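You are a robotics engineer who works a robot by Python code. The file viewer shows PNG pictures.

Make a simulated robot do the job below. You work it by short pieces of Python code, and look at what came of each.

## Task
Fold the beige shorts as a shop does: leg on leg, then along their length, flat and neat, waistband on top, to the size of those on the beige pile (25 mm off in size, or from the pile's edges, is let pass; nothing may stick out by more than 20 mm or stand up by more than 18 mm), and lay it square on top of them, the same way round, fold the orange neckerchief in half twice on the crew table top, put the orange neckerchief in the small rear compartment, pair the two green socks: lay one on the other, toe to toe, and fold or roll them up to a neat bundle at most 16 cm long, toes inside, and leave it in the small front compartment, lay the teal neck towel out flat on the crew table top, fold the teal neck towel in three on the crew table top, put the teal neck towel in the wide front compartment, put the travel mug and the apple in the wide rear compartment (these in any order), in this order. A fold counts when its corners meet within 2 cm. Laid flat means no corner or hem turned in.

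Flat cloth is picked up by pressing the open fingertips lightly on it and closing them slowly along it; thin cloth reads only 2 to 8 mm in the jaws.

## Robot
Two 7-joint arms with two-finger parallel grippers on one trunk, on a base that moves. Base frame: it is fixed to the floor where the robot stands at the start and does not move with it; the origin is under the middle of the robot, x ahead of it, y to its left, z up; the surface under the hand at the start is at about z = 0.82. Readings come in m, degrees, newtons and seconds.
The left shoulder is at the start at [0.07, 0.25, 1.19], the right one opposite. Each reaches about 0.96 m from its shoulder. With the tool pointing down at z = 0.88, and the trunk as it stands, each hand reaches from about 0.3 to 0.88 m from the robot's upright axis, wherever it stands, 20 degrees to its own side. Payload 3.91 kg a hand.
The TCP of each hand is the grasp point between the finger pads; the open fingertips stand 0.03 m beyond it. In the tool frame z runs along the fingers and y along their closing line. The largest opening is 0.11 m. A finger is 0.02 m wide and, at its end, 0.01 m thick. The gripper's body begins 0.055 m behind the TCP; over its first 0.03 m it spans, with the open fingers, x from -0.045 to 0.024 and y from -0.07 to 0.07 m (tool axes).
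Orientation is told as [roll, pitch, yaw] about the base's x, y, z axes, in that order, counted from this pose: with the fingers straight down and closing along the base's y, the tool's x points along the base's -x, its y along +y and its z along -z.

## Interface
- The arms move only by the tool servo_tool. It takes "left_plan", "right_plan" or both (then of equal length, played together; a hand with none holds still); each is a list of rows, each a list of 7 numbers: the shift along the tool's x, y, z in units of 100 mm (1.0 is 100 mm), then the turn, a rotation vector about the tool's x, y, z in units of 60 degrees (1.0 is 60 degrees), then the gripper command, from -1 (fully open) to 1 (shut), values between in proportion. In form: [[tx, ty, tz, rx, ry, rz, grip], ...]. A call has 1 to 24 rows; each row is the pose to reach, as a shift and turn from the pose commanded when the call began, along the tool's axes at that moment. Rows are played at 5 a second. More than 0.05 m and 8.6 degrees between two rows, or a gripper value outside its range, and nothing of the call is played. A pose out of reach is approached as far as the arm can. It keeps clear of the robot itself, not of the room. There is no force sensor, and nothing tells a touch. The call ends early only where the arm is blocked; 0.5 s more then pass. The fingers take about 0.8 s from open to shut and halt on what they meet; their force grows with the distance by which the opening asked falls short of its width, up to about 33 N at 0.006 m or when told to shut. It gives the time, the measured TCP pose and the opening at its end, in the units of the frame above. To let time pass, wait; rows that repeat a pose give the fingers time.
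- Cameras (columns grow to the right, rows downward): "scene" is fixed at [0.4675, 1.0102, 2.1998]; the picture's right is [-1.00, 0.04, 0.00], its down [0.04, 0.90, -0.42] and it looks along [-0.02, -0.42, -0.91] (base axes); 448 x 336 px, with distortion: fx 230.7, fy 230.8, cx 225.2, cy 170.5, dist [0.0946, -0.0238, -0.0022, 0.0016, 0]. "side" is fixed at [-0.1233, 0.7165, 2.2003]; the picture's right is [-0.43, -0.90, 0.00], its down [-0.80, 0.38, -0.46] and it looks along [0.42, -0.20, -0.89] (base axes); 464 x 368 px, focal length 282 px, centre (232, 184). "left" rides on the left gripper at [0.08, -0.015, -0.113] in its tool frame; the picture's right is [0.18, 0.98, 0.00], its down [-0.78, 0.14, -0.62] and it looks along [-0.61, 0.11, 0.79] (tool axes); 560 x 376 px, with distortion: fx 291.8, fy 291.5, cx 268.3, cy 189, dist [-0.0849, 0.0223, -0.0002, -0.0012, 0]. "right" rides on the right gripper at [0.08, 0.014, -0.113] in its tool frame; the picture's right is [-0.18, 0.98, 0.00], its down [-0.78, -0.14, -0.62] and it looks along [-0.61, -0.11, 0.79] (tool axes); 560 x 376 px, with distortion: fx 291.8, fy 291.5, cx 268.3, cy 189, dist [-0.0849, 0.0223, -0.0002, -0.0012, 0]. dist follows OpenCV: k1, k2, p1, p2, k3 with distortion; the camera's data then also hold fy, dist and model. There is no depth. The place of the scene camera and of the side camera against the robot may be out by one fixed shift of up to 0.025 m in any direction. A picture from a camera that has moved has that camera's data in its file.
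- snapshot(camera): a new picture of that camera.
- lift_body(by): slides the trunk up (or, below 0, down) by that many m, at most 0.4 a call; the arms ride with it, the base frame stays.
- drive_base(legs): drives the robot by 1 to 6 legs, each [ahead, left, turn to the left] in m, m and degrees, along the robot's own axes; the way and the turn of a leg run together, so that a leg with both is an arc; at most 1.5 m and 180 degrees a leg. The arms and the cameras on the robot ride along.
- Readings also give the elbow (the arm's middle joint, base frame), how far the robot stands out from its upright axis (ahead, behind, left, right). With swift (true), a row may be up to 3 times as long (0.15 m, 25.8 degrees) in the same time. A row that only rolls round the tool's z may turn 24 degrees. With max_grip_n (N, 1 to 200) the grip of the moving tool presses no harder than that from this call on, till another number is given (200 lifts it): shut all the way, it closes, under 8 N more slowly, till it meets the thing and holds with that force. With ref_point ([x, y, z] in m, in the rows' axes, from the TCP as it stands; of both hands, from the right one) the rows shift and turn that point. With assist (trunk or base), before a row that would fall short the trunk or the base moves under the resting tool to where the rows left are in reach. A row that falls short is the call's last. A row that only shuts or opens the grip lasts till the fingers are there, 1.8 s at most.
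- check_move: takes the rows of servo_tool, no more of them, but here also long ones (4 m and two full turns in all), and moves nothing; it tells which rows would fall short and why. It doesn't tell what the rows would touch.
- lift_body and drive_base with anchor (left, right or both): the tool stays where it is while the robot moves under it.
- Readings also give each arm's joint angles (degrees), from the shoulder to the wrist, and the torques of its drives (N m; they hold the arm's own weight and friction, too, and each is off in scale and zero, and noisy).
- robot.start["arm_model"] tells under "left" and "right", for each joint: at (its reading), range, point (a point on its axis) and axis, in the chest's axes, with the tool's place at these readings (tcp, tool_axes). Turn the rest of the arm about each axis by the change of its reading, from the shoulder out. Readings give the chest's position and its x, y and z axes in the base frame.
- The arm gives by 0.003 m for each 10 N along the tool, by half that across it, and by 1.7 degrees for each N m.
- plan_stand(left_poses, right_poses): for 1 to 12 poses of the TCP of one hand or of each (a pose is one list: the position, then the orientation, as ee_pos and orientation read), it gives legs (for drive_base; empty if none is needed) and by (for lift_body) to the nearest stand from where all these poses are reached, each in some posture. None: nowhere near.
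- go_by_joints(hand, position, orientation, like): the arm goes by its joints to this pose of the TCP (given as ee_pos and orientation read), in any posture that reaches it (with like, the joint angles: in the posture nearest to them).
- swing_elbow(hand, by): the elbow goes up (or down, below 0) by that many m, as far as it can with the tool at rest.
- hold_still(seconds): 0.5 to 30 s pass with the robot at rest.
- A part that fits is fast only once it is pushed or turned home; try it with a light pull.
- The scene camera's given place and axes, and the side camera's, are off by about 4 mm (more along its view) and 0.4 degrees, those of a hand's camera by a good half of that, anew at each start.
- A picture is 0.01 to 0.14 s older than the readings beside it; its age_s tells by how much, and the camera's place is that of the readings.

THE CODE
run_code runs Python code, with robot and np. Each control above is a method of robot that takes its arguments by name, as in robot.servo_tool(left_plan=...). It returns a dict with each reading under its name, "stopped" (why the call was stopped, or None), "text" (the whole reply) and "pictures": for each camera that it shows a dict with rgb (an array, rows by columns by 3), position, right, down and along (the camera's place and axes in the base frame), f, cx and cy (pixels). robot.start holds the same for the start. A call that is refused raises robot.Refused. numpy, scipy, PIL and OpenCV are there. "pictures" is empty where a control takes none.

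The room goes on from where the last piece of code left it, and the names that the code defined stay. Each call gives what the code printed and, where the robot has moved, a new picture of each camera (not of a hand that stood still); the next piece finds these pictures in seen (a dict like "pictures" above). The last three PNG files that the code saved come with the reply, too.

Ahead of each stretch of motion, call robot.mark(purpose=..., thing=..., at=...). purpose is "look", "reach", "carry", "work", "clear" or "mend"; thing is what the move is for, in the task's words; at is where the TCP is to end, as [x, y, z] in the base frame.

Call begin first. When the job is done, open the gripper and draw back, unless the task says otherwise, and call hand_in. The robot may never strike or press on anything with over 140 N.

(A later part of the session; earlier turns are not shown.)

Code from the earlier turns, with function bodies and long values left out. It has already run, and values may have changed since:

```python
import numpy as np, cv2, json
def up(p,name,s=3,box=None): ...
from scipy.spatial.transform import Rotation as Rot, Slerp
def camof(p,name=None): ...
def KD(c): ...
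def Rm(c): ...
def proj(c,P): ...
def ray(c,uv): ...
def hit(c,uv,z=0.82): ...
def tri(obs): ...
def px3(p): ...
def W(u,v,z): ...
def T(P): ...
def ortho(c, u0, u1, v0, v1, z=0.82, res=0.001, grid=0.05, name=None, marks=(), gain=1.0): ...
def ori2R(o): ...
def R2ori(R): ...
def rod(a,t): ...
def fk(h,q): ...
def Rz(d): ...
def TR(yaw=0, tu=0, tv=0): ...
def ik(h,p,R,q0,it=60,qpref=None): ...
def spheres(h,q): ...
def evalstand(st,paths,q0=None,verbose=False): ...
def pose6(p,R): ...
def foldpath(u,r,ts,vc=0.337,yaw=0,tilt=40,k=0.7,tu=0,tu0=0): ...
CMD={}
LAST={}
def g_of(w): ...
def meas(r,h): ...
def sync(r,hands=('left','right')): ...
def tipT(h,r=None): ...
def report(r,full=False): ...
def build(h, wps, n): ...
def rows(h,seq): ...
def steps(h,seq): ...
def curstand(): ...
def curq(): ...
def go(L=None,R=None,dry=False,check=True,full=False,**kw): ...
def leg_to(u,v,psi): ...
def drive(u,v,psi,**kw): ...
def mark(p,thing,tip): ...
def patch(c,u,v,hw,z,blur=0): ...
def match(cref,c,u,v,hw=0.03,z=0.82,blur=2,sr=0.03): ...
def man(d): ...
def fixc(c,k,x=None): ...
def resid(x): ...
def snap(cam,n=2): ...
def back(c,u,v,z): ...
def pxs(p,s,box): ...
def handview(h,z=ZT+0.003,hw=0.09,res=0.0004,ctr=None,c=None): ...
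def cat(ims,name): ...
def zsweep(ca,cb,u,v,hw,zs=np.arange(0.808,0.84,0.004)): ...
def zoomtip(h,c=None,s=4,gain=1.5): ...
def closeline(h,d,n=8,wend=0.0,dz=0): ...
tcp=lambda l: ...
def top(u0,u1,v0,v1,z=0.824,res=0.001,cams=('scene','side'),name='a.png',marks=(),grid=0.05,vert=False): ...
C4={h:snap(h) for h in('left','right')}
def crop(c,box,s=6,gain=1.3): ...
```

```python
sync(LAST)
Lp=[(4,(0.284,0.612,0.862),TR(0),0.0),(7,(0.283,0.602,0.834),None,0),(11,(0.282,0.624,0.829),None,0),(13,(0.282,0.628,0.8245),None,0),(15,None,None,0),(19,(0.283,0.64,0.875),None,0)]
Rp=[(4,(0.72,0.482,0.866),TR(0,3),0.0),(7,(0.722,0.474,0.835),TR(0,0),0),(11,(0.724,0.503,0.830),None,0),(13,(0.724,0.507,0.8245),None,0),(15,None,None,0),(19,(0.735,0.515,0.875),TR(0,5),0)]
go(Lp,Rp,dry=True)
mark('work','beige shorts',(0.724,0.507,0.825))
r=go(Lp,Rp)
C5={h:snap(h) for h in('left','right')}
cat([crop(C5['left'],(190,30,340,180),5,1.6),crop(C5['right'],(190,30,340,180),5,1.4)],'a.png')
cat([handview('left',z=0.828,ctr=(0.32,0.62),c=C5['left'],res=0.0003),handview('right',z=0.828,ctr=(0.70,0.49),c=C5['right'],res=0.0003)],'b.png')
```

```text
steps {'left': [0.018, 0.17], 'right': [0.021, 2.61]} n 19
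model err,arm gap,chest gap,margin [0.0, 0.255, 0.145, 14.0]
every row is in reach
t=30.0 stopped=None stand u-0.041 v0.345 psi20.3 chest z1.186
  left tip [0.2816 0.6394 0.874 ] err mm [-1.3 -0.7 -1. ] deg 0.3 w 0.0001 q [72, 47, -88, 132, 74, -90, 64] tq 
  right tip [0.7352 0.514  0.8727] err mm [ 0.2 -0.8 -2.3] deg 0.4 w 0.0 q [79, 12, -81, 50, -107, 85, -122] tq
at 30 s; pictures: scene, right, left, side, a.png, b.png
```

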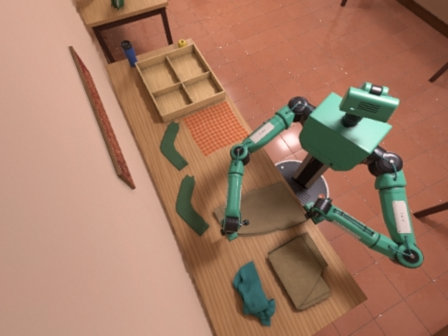

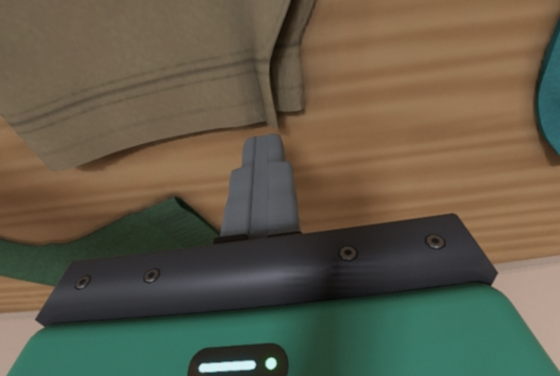

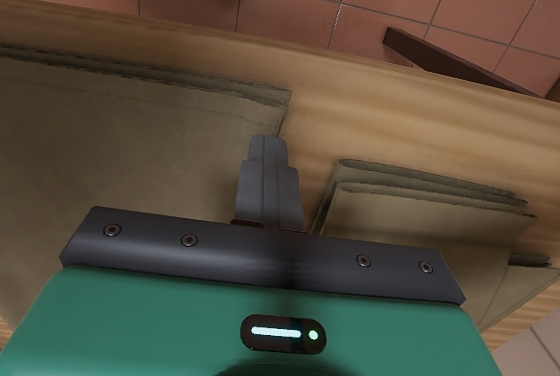

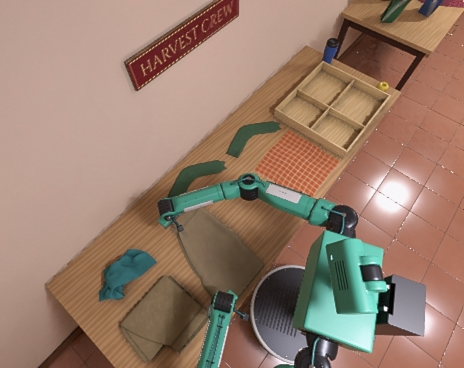

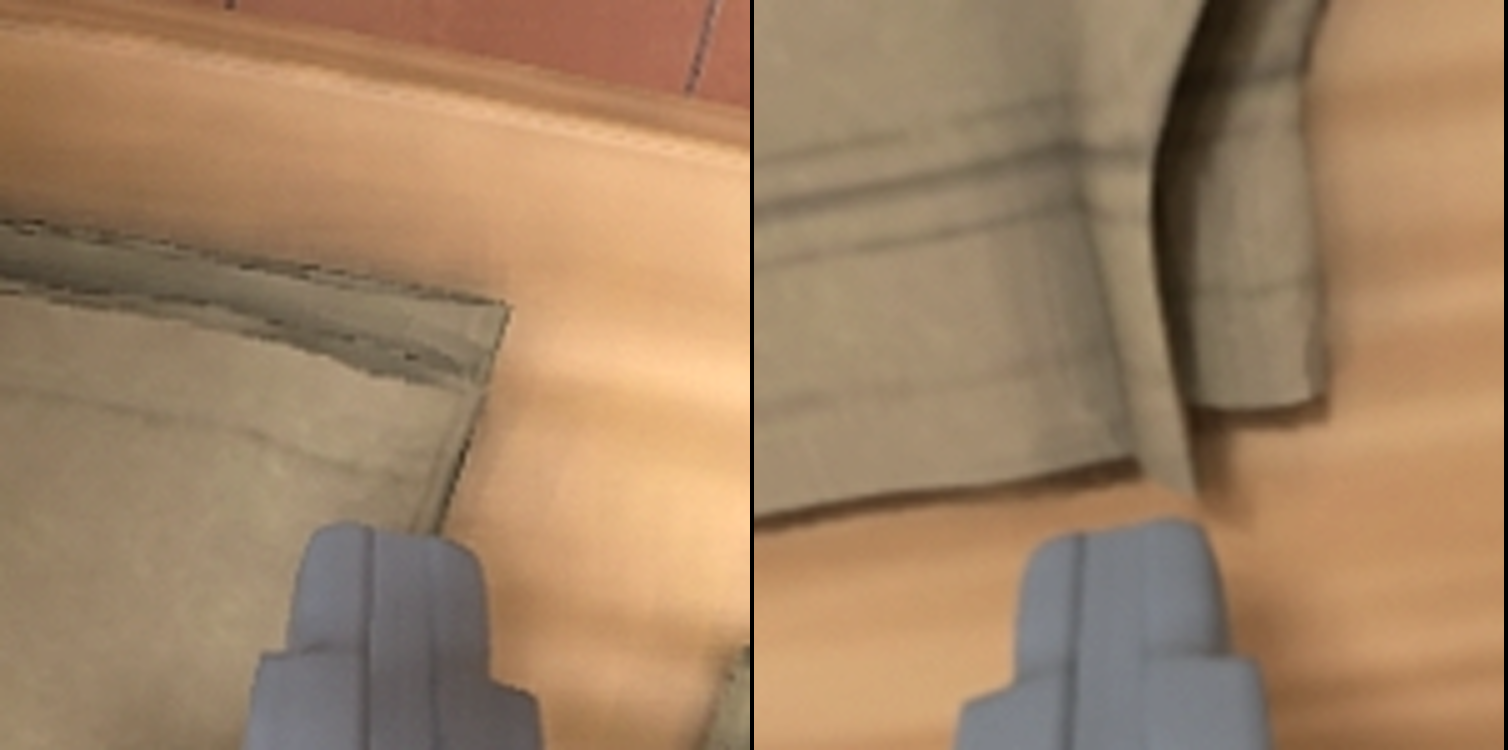

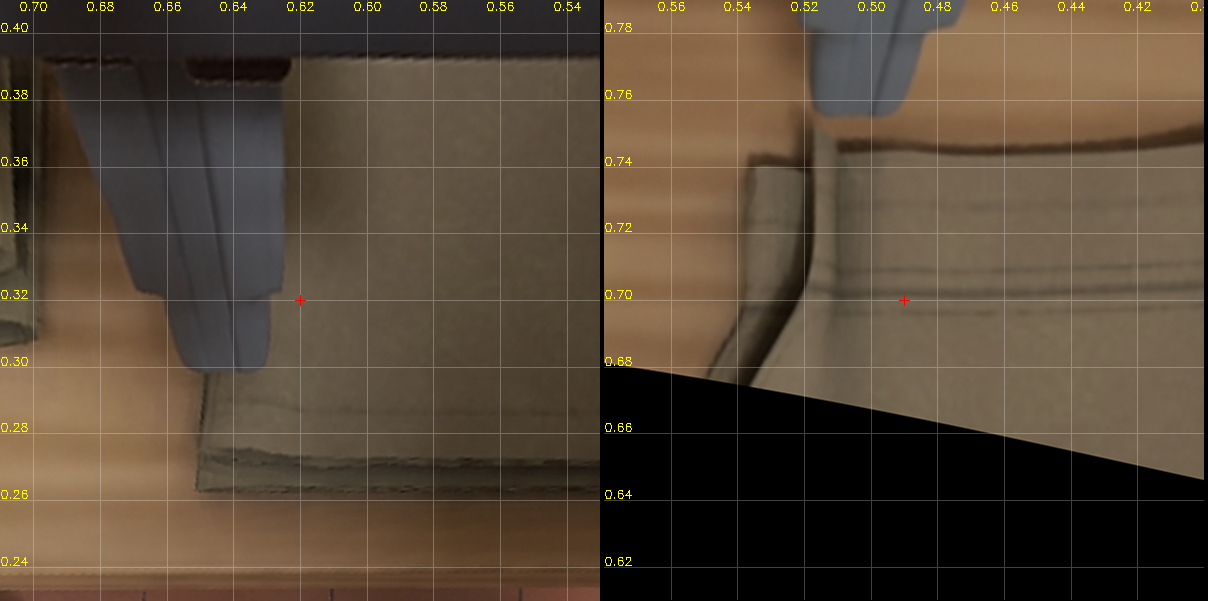

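```python
pl=[(W(0.72,0.515,0.87),TR(-90,-6)),(W(0.71,0.515,0.825),TR(-90,-12)),(W(0.57,0.515,1.0),TR(-90,0))]
pr=[(W(0.72,0.36,0.87),TR(90,-6)),(W(0.71,0.36,0.825),TR(90,-12)),(W(0.57,0.36,1.0),TR(90,0))]
print(evalstand((0.0,0.437,0,1.186),{'left':tcp(pl),'right':tcp(pr)},curq(),verbose=True))
pl=[(W(0.37,0.515,1.0),TR(-90,0)),(W(0.235,0.515,0.84),TR(-90,35))]
pr=[(W(0.37,0.36,1.0),TR(90,0)),(W(0.235,0.36,0.84),TR(90,35))]
print(evalstand((-0.2,0.437,0,1.186),{'left':tcp(pl),'right':tcp(pr)},curq(),verbose=True))
```

```text
0 left [ 81.  12. -88.  54.  87. -89. -48.] 0.0001
0 right [ 122.   25. -143.   91.  -89.   50. -170.] 0.3305
1 left [ 77.   8. -89.  46.  89. -91. -53.] 0.0
1 right [ 115.   26. -125.   87. -100.   45. -170.] 0.3753
2 left [ 89.  28. -84.  99.  90. -96. -19.] 0.0002
2 right [ 112.   44. -108.  111.  -92.   85. -170.] 0.2525
(np.float64(0.3753), np.float64(0.131), np.float64(0.289), np.float64(2.0))
0 left [ 88.  28. -83.  99.  89. -97. -19.] 0.0001
0 right [ 103.   44. -102.  109.  -87.   84. -170.] 0.2228
1 left [  73.   30. -107.  134.   28.  -94.   19.] 0.0
1 right [  88.   23. -122.  134. -146.   86. -147.] 0.0
(np.float64(0.2228), np.float64(0.051), np.float64(0.117), np.float64(2.0))
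at 30 s; pictures: none, as the robot has not moved
```

```python
mark('reach','beige shorts',(0.72,0.435,0.87))
r=drive(0.0,0.437,0)
CMD['left'][2]=CMD['right'][2]=0
Lp=[(8,(0.57,0.58,0.90),TR(-55,-3),0.03),(15,(0.725,0.52,0.87),TR(-90,-6),0.05)]
Rp=[(8,(0.755,0.335,0.88),TR(-55,-3,3),0.03),(15,(0.725,0.353,0.87),TR(-90,-6,6),0.05)]
go(Lp,Rp,dry=True);
top(0.2,0.8,0.25,0.7)
```

```text
t=32.0 stopped=None stand u0.002 v0.441 psi0.0 chest z1.187
  left tip [0.4028 0.6028 0.8742] err mm [0. 0. 0.] deg 0.0 w 0.0001 q [72, 47, -88, 132, 74, -90, 64] tq 
  right tip [0.7845 0.3274 0.8722] err mm [0. 0. 0.] deg 0.0 w 0.0 q [79, 12, -81, 50, -107, 85, -122] tq 
steps {'left': [0.029, 5.974], 'right': [0.006, 5.999]} n 15
model err,arm gap,chest gap,margin [0.0, 0.026, 0.169, 15.0]
every row is in reach
at 32 s; pictures: scene, right, left, side, a.png
```

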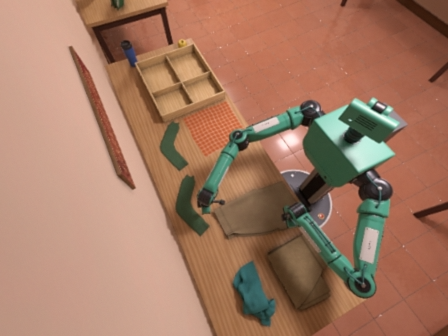

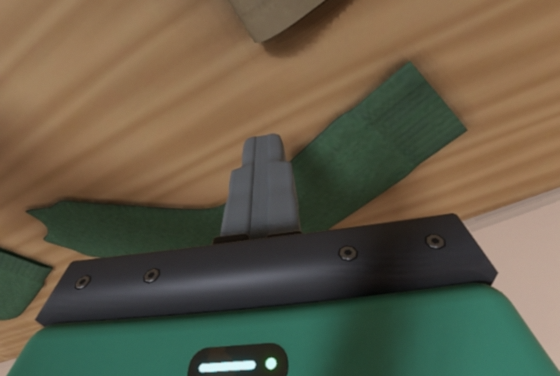

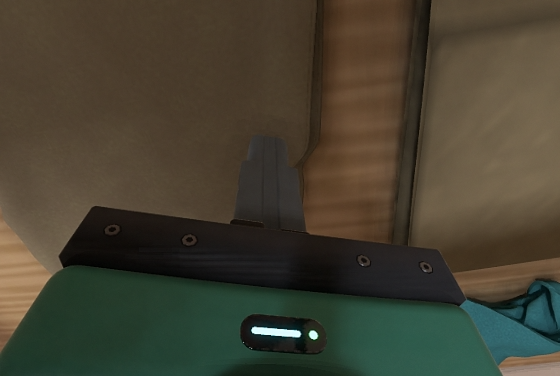

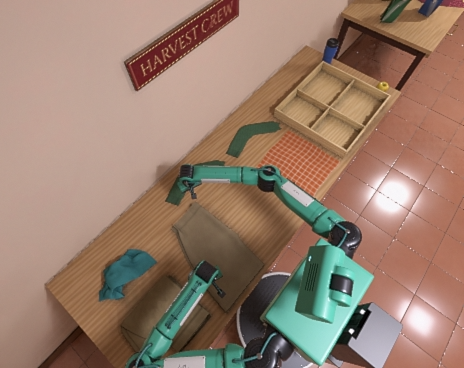

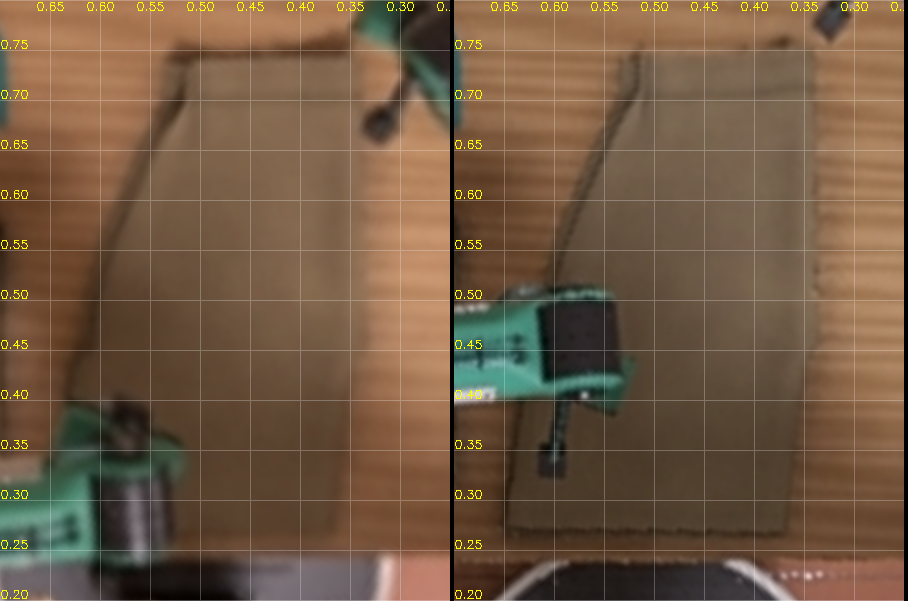

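```python
Lp=[(8,(0.57,0.57,0.90),TR(-55,-3),0.03),(15,(0.725,0.51,0.865),TR(-90,-6),0.05)]
Rp=[(8,(0.755,0.335,0.88),TR(-55,-3,3),0.03),(15,(0.725,0.35,0.865),TR(-90,-6,6),0.05)]
r=go(Lp,Rp,full=True)
C6={h:snap(h) for h in('left','right')}
cat([handview('left',z=0.827,ctr=(0.72,0.48),c=C6['left'],res=0.0003),handview('right',z=0.83,ctr=(0.72,0.36),c=C6['right'],res=0.0003)],'b.png')
```

```text
t=35.5 stopped=None stand u0.002 v0.441 psi0.0 chest z1.188
  left tip [0.7256 0.5095 0.8668] err mm [ 0.6 -0.4  1.8] deg 0.2 w 0.0503 q [80, 11, -86, 54, 85, -90, -47] tq [26.98, 0.28, 7.65, 1.32, 0.01, 0.03, 0.01]
  right tip [0.7256 0.3504 0.8659] err mm [0.6 0.4 0.9] deg 0.0 w 0.0502 q [74, 15, -74, 57, -101, 92, -50] tq [29.01, 0.3, 8.32, 3.05, 0.11, -0.01, -0.03]
at 35 s; pictures: scene, right, left, side, b.png
```

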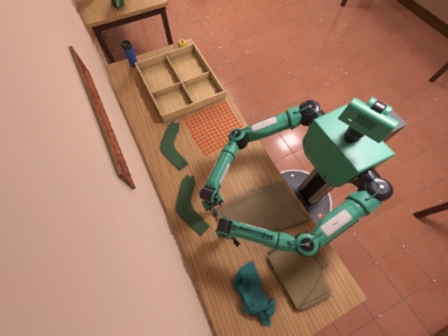

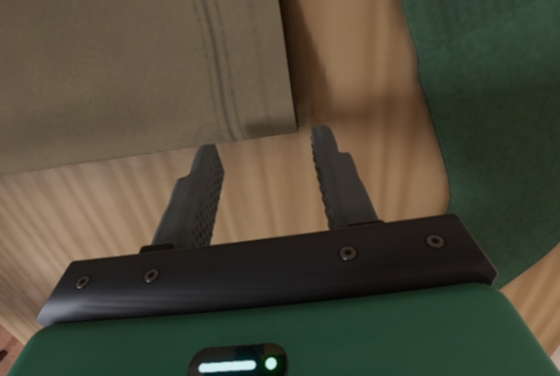

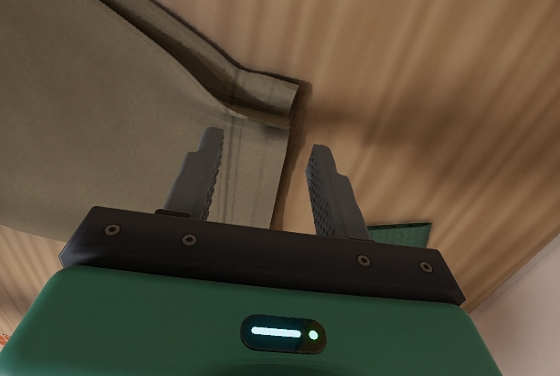

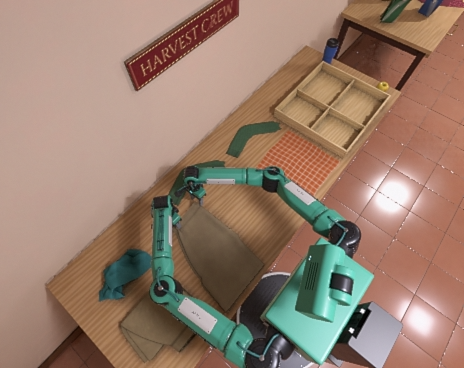

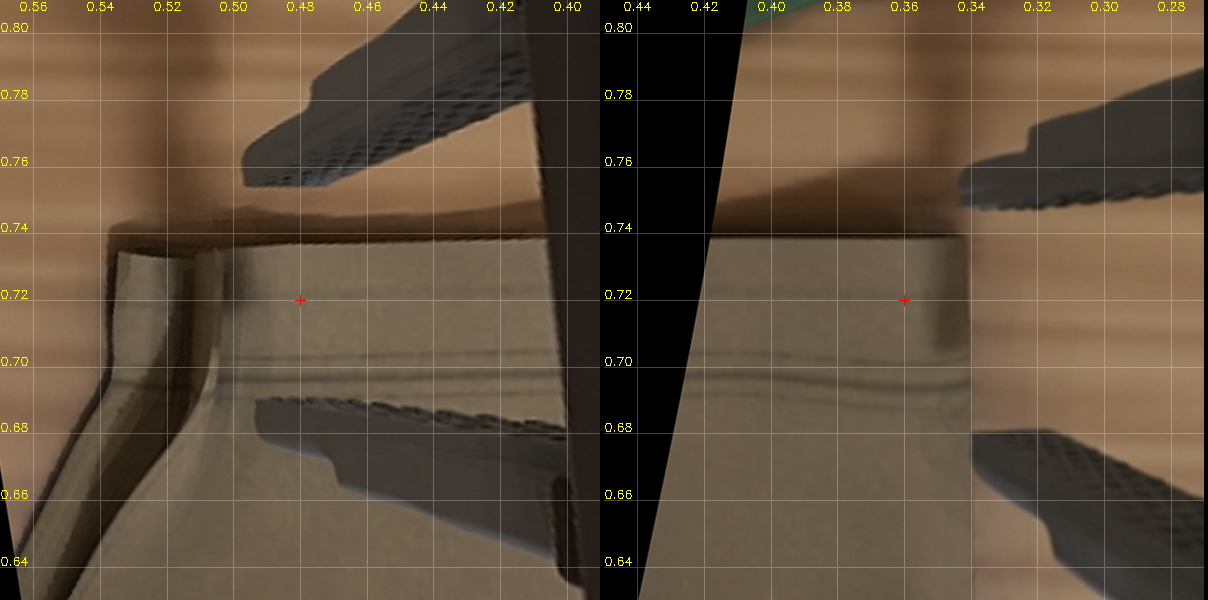

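```python
sync(LAST);CMD['left'][2]=CMD['right'][2]=0.05
r=go([(3,(0.719,0.503,0.842),TR(-90,-6),None),(5,(0.719,0.512,0.830),None,None),(7,(0.719,0.516,0.8215),None,None)],
     [(3,(0.719,0.355,0.842),TR(-90,-6,6),None),(7,(0.719,0.356,0.8225),None,None)],full=True)
cat([zoomtip('left',None,3,1.5),zoomtip('right',None,3,1.4)],'b.png')
```

```text
t=37.1 stopped=None stand u0.002 v0.441 psi0.0 chest z1.188
  left tip [0.7186 0.5141 0.8224] err mm [-0.6 -2.   1. ] deg 0.5 w 0.0499 q [76, 12, -87, 54, 83, -87, -48] tq [23.03, 2.12, 5.31, -0.39, -0.59, -0.5, 0.0]
  right tip [0.7182 0.3548 0.8251] err mm [-0.9 -1.2  2.6] deg 0.1 w 0.0502 q [71, 14, -76, 56, -102, 88, -50] tq [24.45, 0.23, 5.87, 2.76, -0.24, -0.15, -0.03]
at 37 s; pictures: scene, right, left, side, b.png
```

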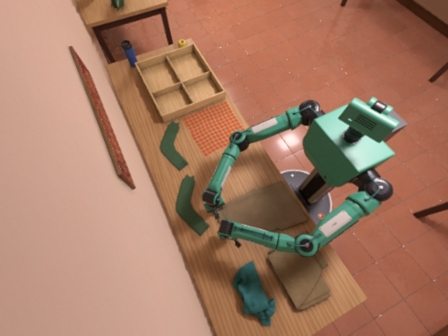

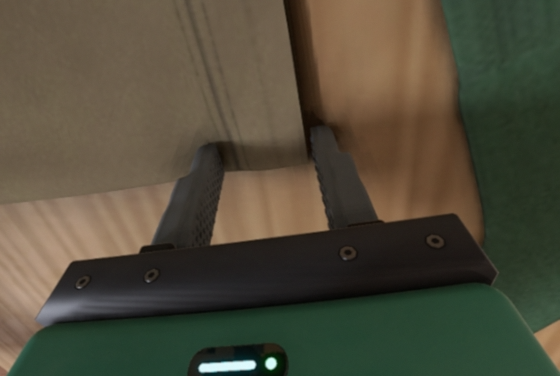

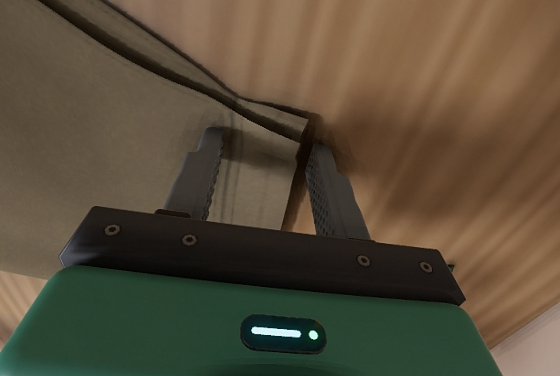

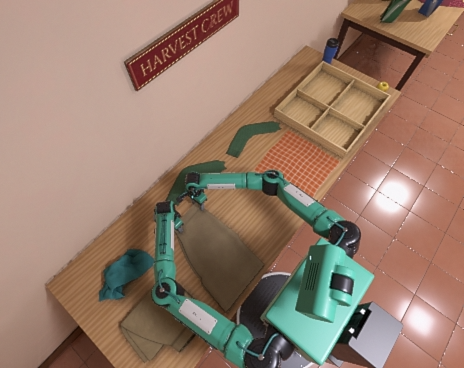

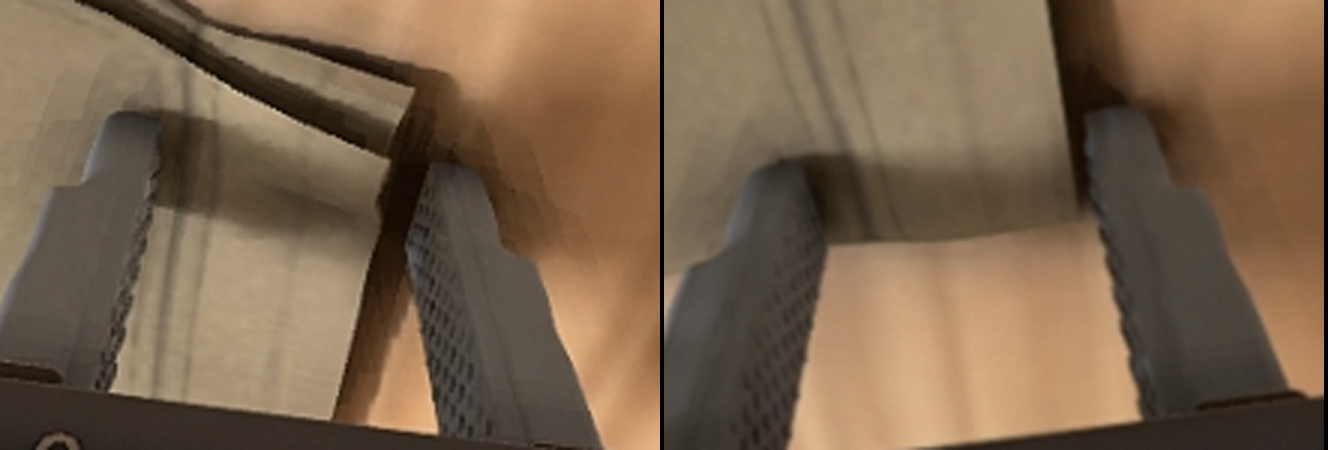

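```python
mark('work','beige shorts',(0.70,0.515,0.824))
def closeto(h,d,R,n=8,wend=0.008,dz=0):
    t=tipT(h);w0=CMD[h][2];d=np.array([d[0],d[1],dz]);sl=Slerp([0,1],Rot.from_matrix([CMD[h][1],R]))
    return [(i,t+d*i/n,sl(i/n).as_matrix(),w0+(wend-w0)*i/n) for i in range(1,n+1)]+[(n+1,None,None,0),(n+2,None,None,0)]
r=go(closeto('left',(-0.019,0),TR(-90,-11),dz=0.0005),closeto('right',(-0.019,0),TR(-90,-11,6),dz=0.0005),full=True,max_grip_n=16)
cat([zoomtip('left',None,3,1.5),zoomtip('right',None,3,1.4)],'b.png')
```

```text
t=39.8 stopped=None stand u0.002 v0.441 psi0.0 chest z1.186
  left tip [0.7008 0.5158 0.8251] err mm [ 0.7 -0.1  3.2] deg 0.2 w 0.0124 q [77, 12, -88, 54, 87, -90, -48] tq [21.73, 1.81, 4.83, 0.69, -0.43, -0.32, 0.03]
  right tip [0.7004 0.356  0.8251] err mm [ 0.3 -0.1  2.1] deg 0.2 w 0.0095 q [71, 14, -75, 56, -99, 92, -50] tq [23.82, 0.72, 5.35, 2.67, -0.11, 0.42, 0.0]
at 40 s; pictures: scene, right, left, side, b.png
```

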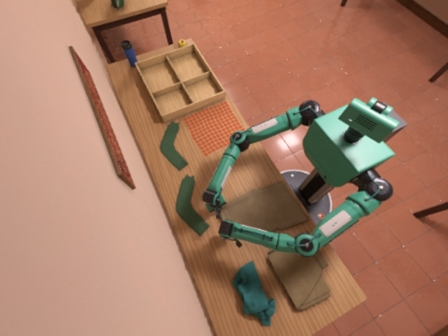

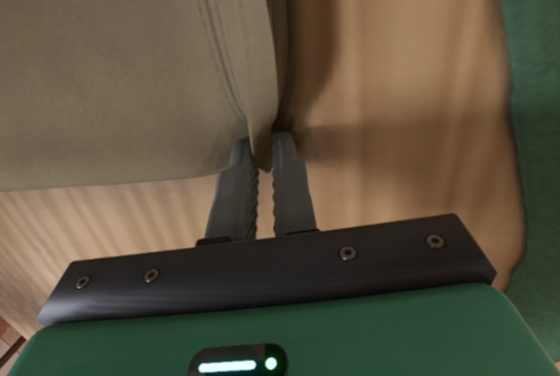

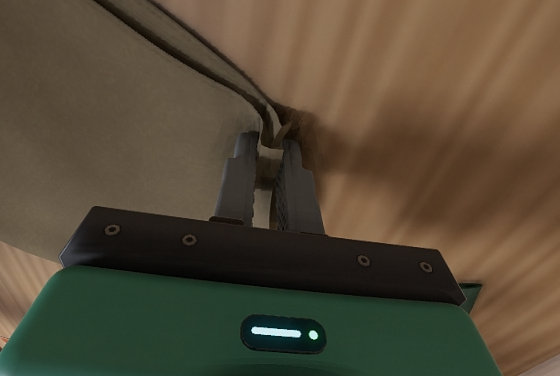

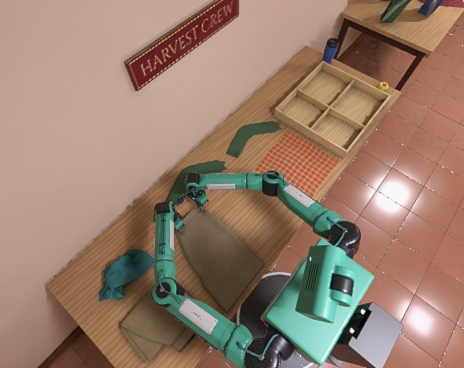

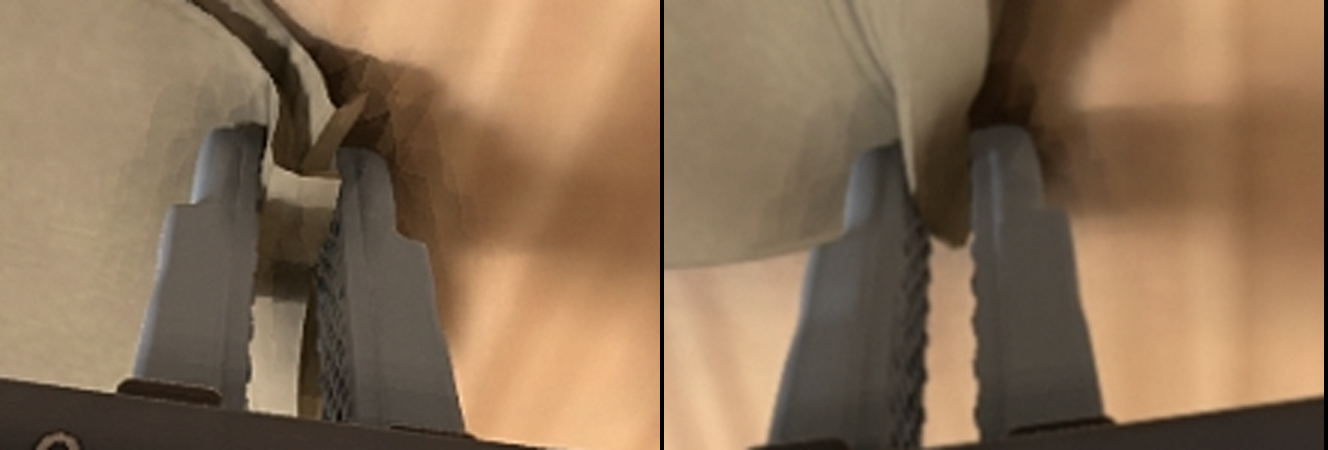

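```python
mark('work','beige shorts',(0.24,0.515,0.84))
r=go([(3,(0.69,0.516,0.868),TR(-90,-8),0),(9,(0.578,0.516,1.003),TR(-90,5),0)],[(3,(0.69,0.356,0.868),TR(-90,-8,6),0),(9,(0.578,0.356,1.003),TR(-90,5,6),0)])
r=drive(-0.21,0.441,0)
CMD['left'][2]=CMD['right'][2]=0
top(0.15,0.7,0.25,0.75)
```

```text
t=42.7 stopped=None stand u0.002 v0.441 psi0.0 chest z1.187
  left tip [0.5778 0.5148 1.001 ] err mm [-0.3 -1.4 -2. ] deg 0.4 w 0.0115 q [88, 28, -82, 102, 84, -96, -17] tq 
  right tip [0.5779 0.3576 1.0026] err mm [-0.   1.5 -0.4] deg 0.2 w 0.0061 q [78, 30, -69, 104, -100, 99, -19] tq 
t=45.1 stopped=None stand u-0.212 v0.442 psi0.0 chest z1.187
  left tip [0.3645 0.5145 0.9997] err mm [0. 0. 0.] deg 0.0 w 0.0115 q [88, 28, -82, 102, 84, -96, -17] tq 
  right tip [0.3627 0.3558 1.0022] err mm [0. 0. 0.] deg 0.0 w 0.0061 q [78, 30, -69, 104, -100, 99, -19] tq
at 45 s; pictures: scene, right, left, side, a.png
```

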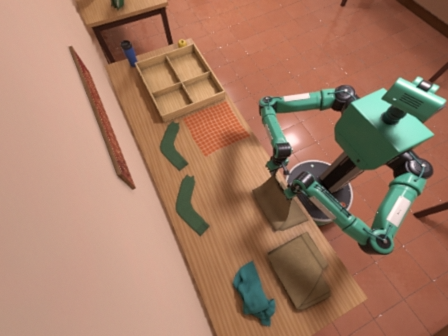

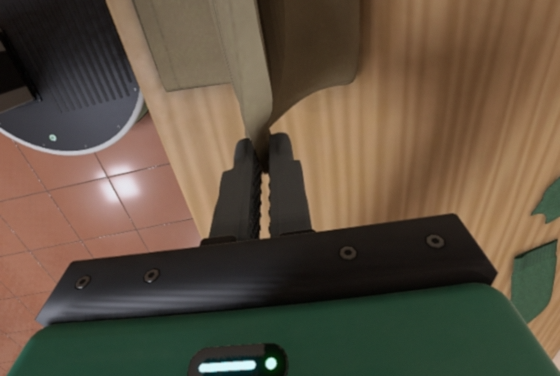

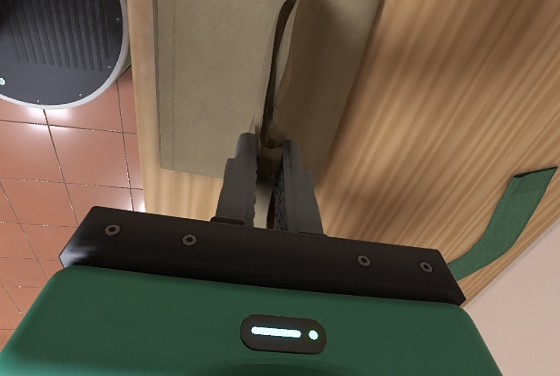

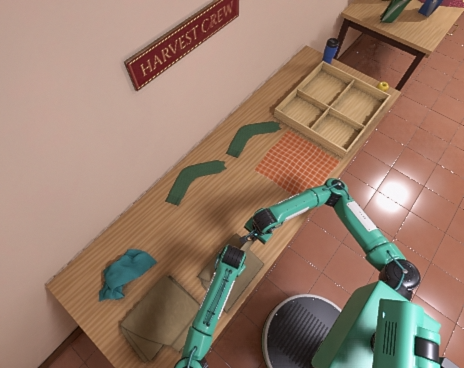

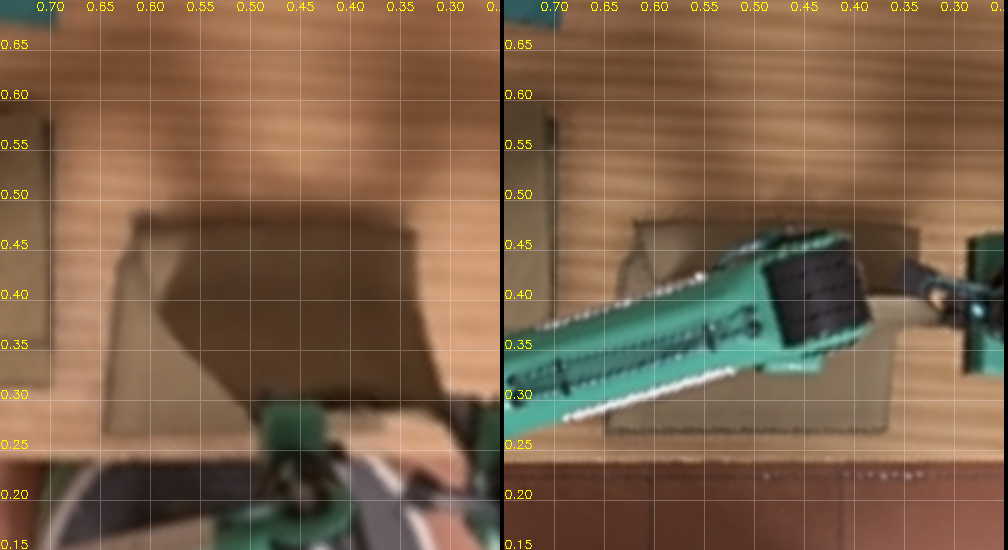

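```python
cat([zoomtip('left',None,3,1.5),zoomtip('right',None,3,1.4)],'c.png')
Lp=[(4,(0.295,0.515,0.955),TR(-90,18),0),(8,(0.255,0.515,0.885),TR(-90,32),0),(11,(0.243,0.515,0.845),TR(-90,40),0)]
Rp=[(4,(0.295,0.356,0.955),TR(-90,18,6),0),(8,(0.255,0.356,0.885),TR(-90,32,6),0),(11,(0.243,0.356,0.845),TR(-90,40,6),0)]
go(Lp,Rp,dry=True)
r=go(Lp,Rp)
top(0.15,0.7,0.25,0.75,z=0.83)
cat([zoomtip('left',None,3,1.5),zoomtip('right',None,3,1.4)],'b.png')
```

```text
steps {'left': [0.026, 3.84], 'right': [0.026, 3.868]} n 11
model err,arm gap,chest gap,margin [0.0, 0.017, 0.122, 2.0]
every row is in reach
t=48.6 stopped=None stand u-0.212 v0.442 psi0.0 chest z1.187
  left tip [0.2432 0.5147 0.8458] err mm [ 0.3 -0.3  0.8] deg 0.3 w 0.0114 q [72, 30, -107, 133, 23, -95, 18] tq 
  right tip [0.2402 0.356  0.8459] err mm [-2.8 -0.   0.9] deg 0.2 w 0.006 q [61, 36, -97, 135, -164, 92, 10] tq
at 49 s; pictures: scene, right, left, side, c.png, a.png, b.png
```

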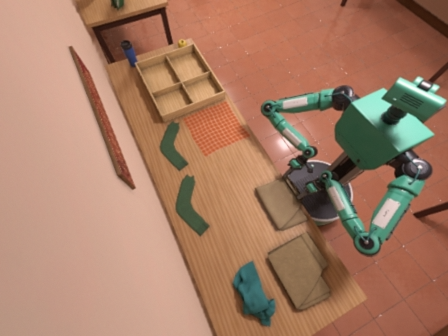

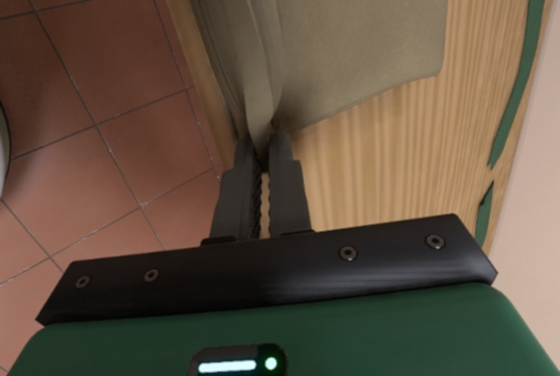

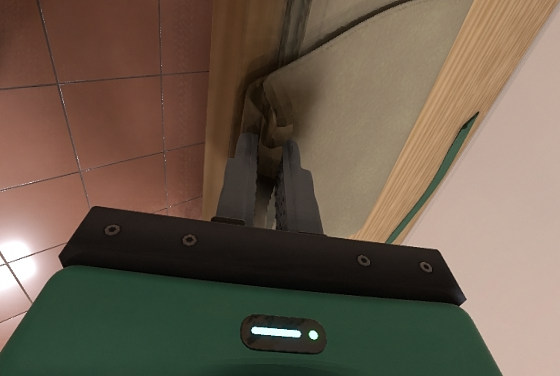

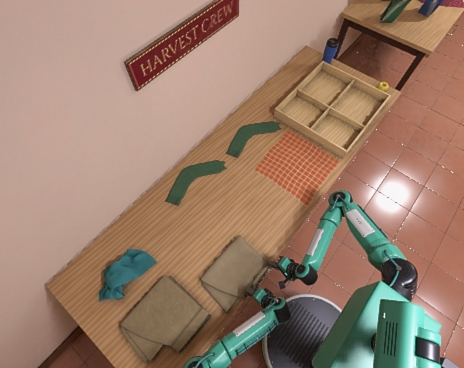

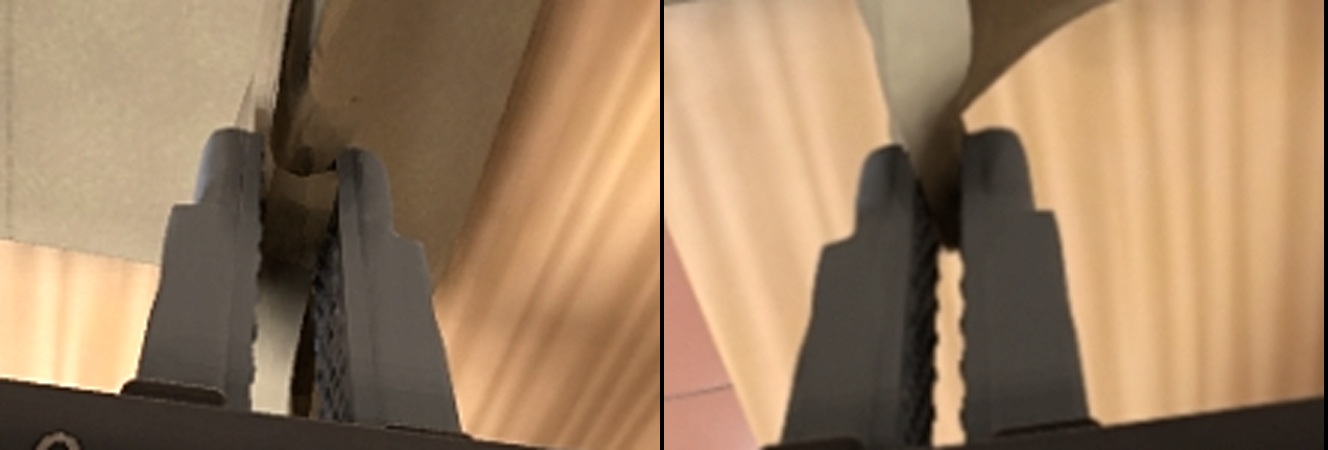

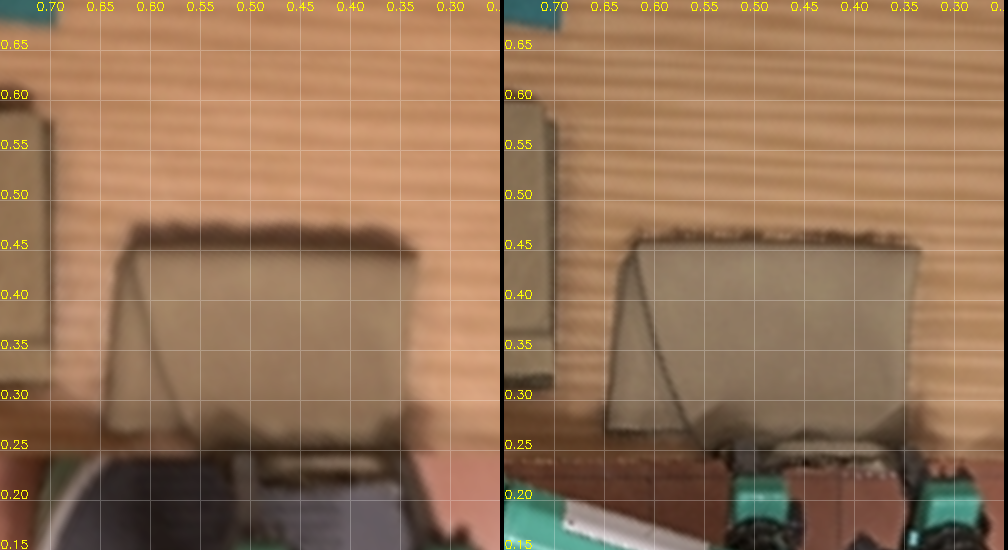

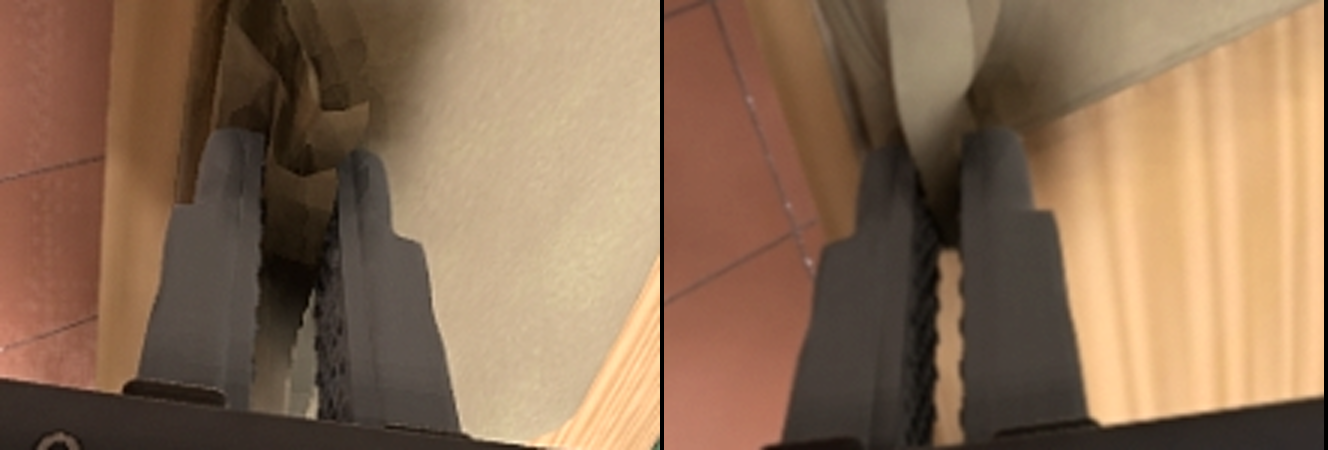

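```python
mark('clear','beige shorts',(0.19,0.515,0.85))
Lp=[(2,(0.237,0.515,0.845),TR(-90,38),0.012),(6,(0.222,0.515,0.848),TR(-90,28),0.05),(11,(0.188,0.515,0.836),TR(-90,10),0.05),(15,(0.17,0.515,0.87),TR(-90,0),0.05)]
Rp=[(2,(0.236,0.356,0.845),TR(-90,38,6),0.008),(6,(0.222,0.356,0.848),TR(-90,28,6),0.05),(11,(0.188,0.356,0.836),TR(-90,10,6),0.05),(15,(0.17,0.35,0.87),TR(-90,0,6),0.05)]
go(Lp,Rp,dry=True)
r=go(Lp,Rp)
top(0.12,0.7,0.25,0.75,z=0.835)
cat([cv2.resize(snap(h)['rgb'][:260,100:500],None,fx=2,fy=2,interpolation=cv2.INTER_CUBIC) for h in('left','right')],'b.png')
```

```text
steps {'left': [0.012, 3.921], 'right': [0.012, 3.919]} n 15
model err,arm gap,chest gap,margin [0.0, 0.017, 0.121, 2.0]
every row is in reach
t=52.6 stopped=None stand u-0.212 v0.442 psi0.0 chest z1.188
  left tip [0.1707 0.518  0.8707] err mm [0.7 3.  0.7] deg 0.1 w 0.0498 q [75, 33, -92, 129, 74, -90, 7] tq 
  right tip [0.1698 0.349  0.8665] err mm [-0.4 -1.  -3.5] deg 0.3 w 0.0497 q [66, 38, -83, 132, -110, 90, 1] tq
at 53 s; pictures: scene, right, left, side, a.png, b.png
```

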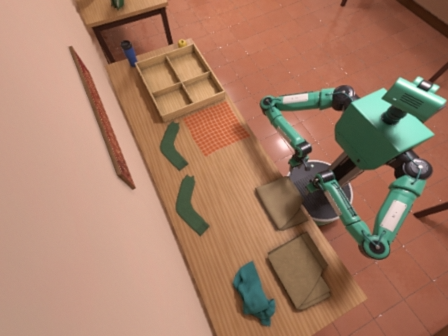

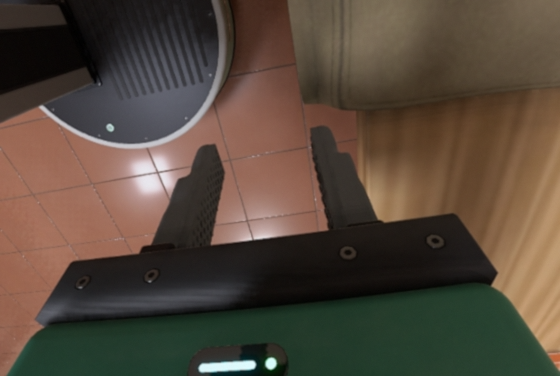

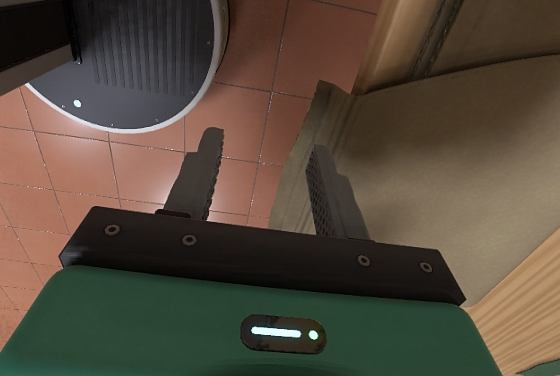

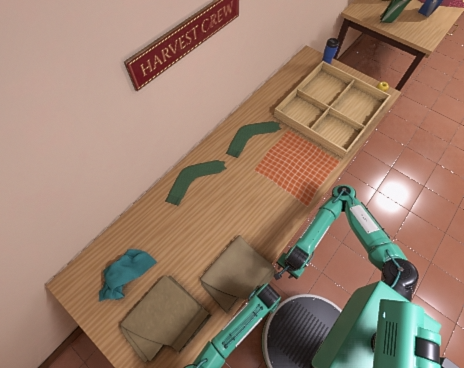

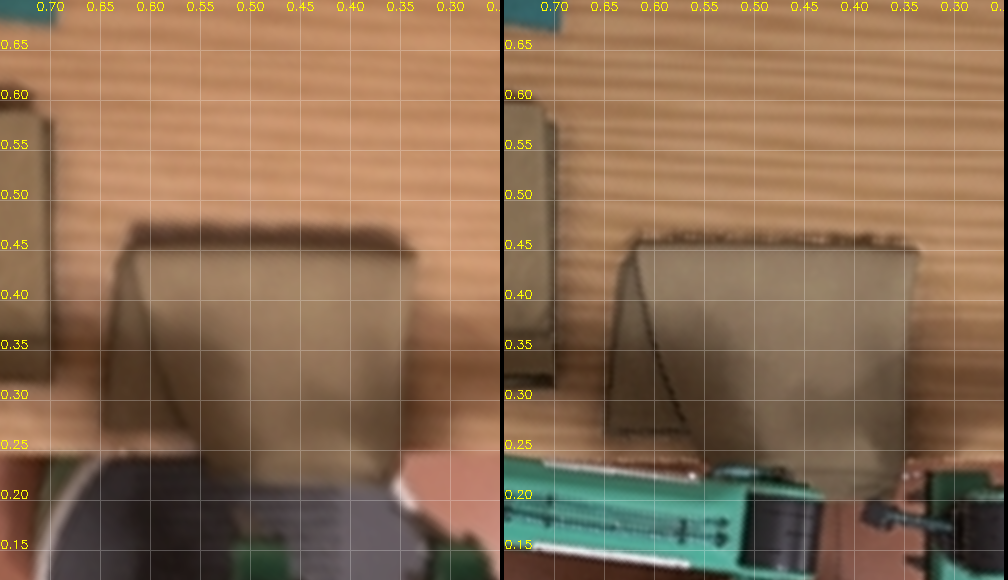

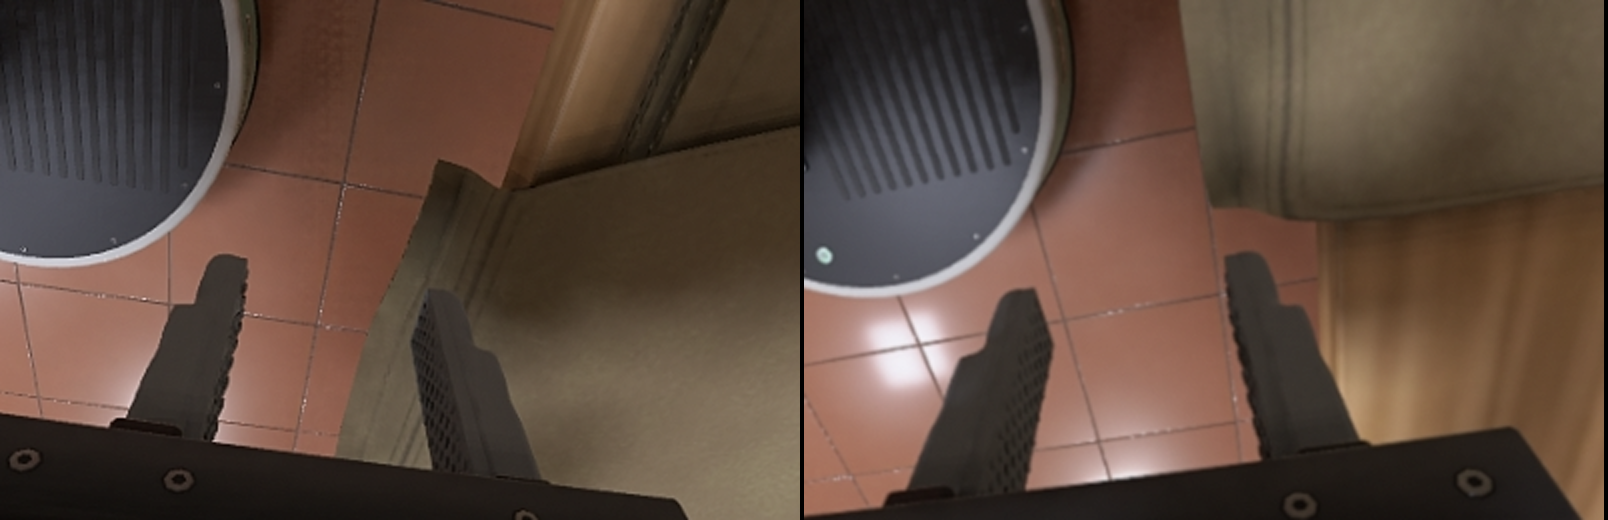

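```python
C7={k:snap(k) for k in('left','right','scene','side')}
def px2(p): return (np.array(p,float)+0.5)/2-0.5+[100,0]
for z in (0.80,0.81,0.82,0.83):
    print(z,T(hit(C7['left'],px2((440,160)),z)),T(hit(C7['left'],px2((338,455)),z)),T(hit(C7['right'],px2((1210-804,207)),z)),T(hit(C7['right'],px2((1181-804,5)),z)))
cat([crop(C7['scene'],(245,165,320,240),9,1.2),crop(C7['side'],(190,228,290,320),8,1.2)],'a.png')
cat([ortho(C7['left'],0.15,0.5,0.3,0.7,z=0.825,res=0.0006),ortho(C7['right'],0.15,0.5,0.2,0.5,z=0.825,res=0.0006)],'b.png')
```

```text
0.8 [0.204  0.5371 0.8   ] [0.194  0.3803 0.8   ] [0.1948 0.3503 0.8   ] [0.1939 0.4176 0.8   ]
0.81 [0.2017 0.5398 0.81  ] [0.1923 0.3904 0.81  ] [0.1943 0.3532 0.81  ] [0.1935 0.4174 0.81  ]
0.82 [0.1995 0.5426 0.82  ] [0.1905 0.4004 0.82  ] [0.1937 0.3561 0.82  ] [0.193  0.4172 0.82  ]
0.83 [0.1972 0.5453 0.83  ] [0.1887 0.4105 0.83  ] [0.1932 0.359  0.83  ] [0.1925 0.417  0.83  ]
at 53 s; pictures: a.png, b.png
```

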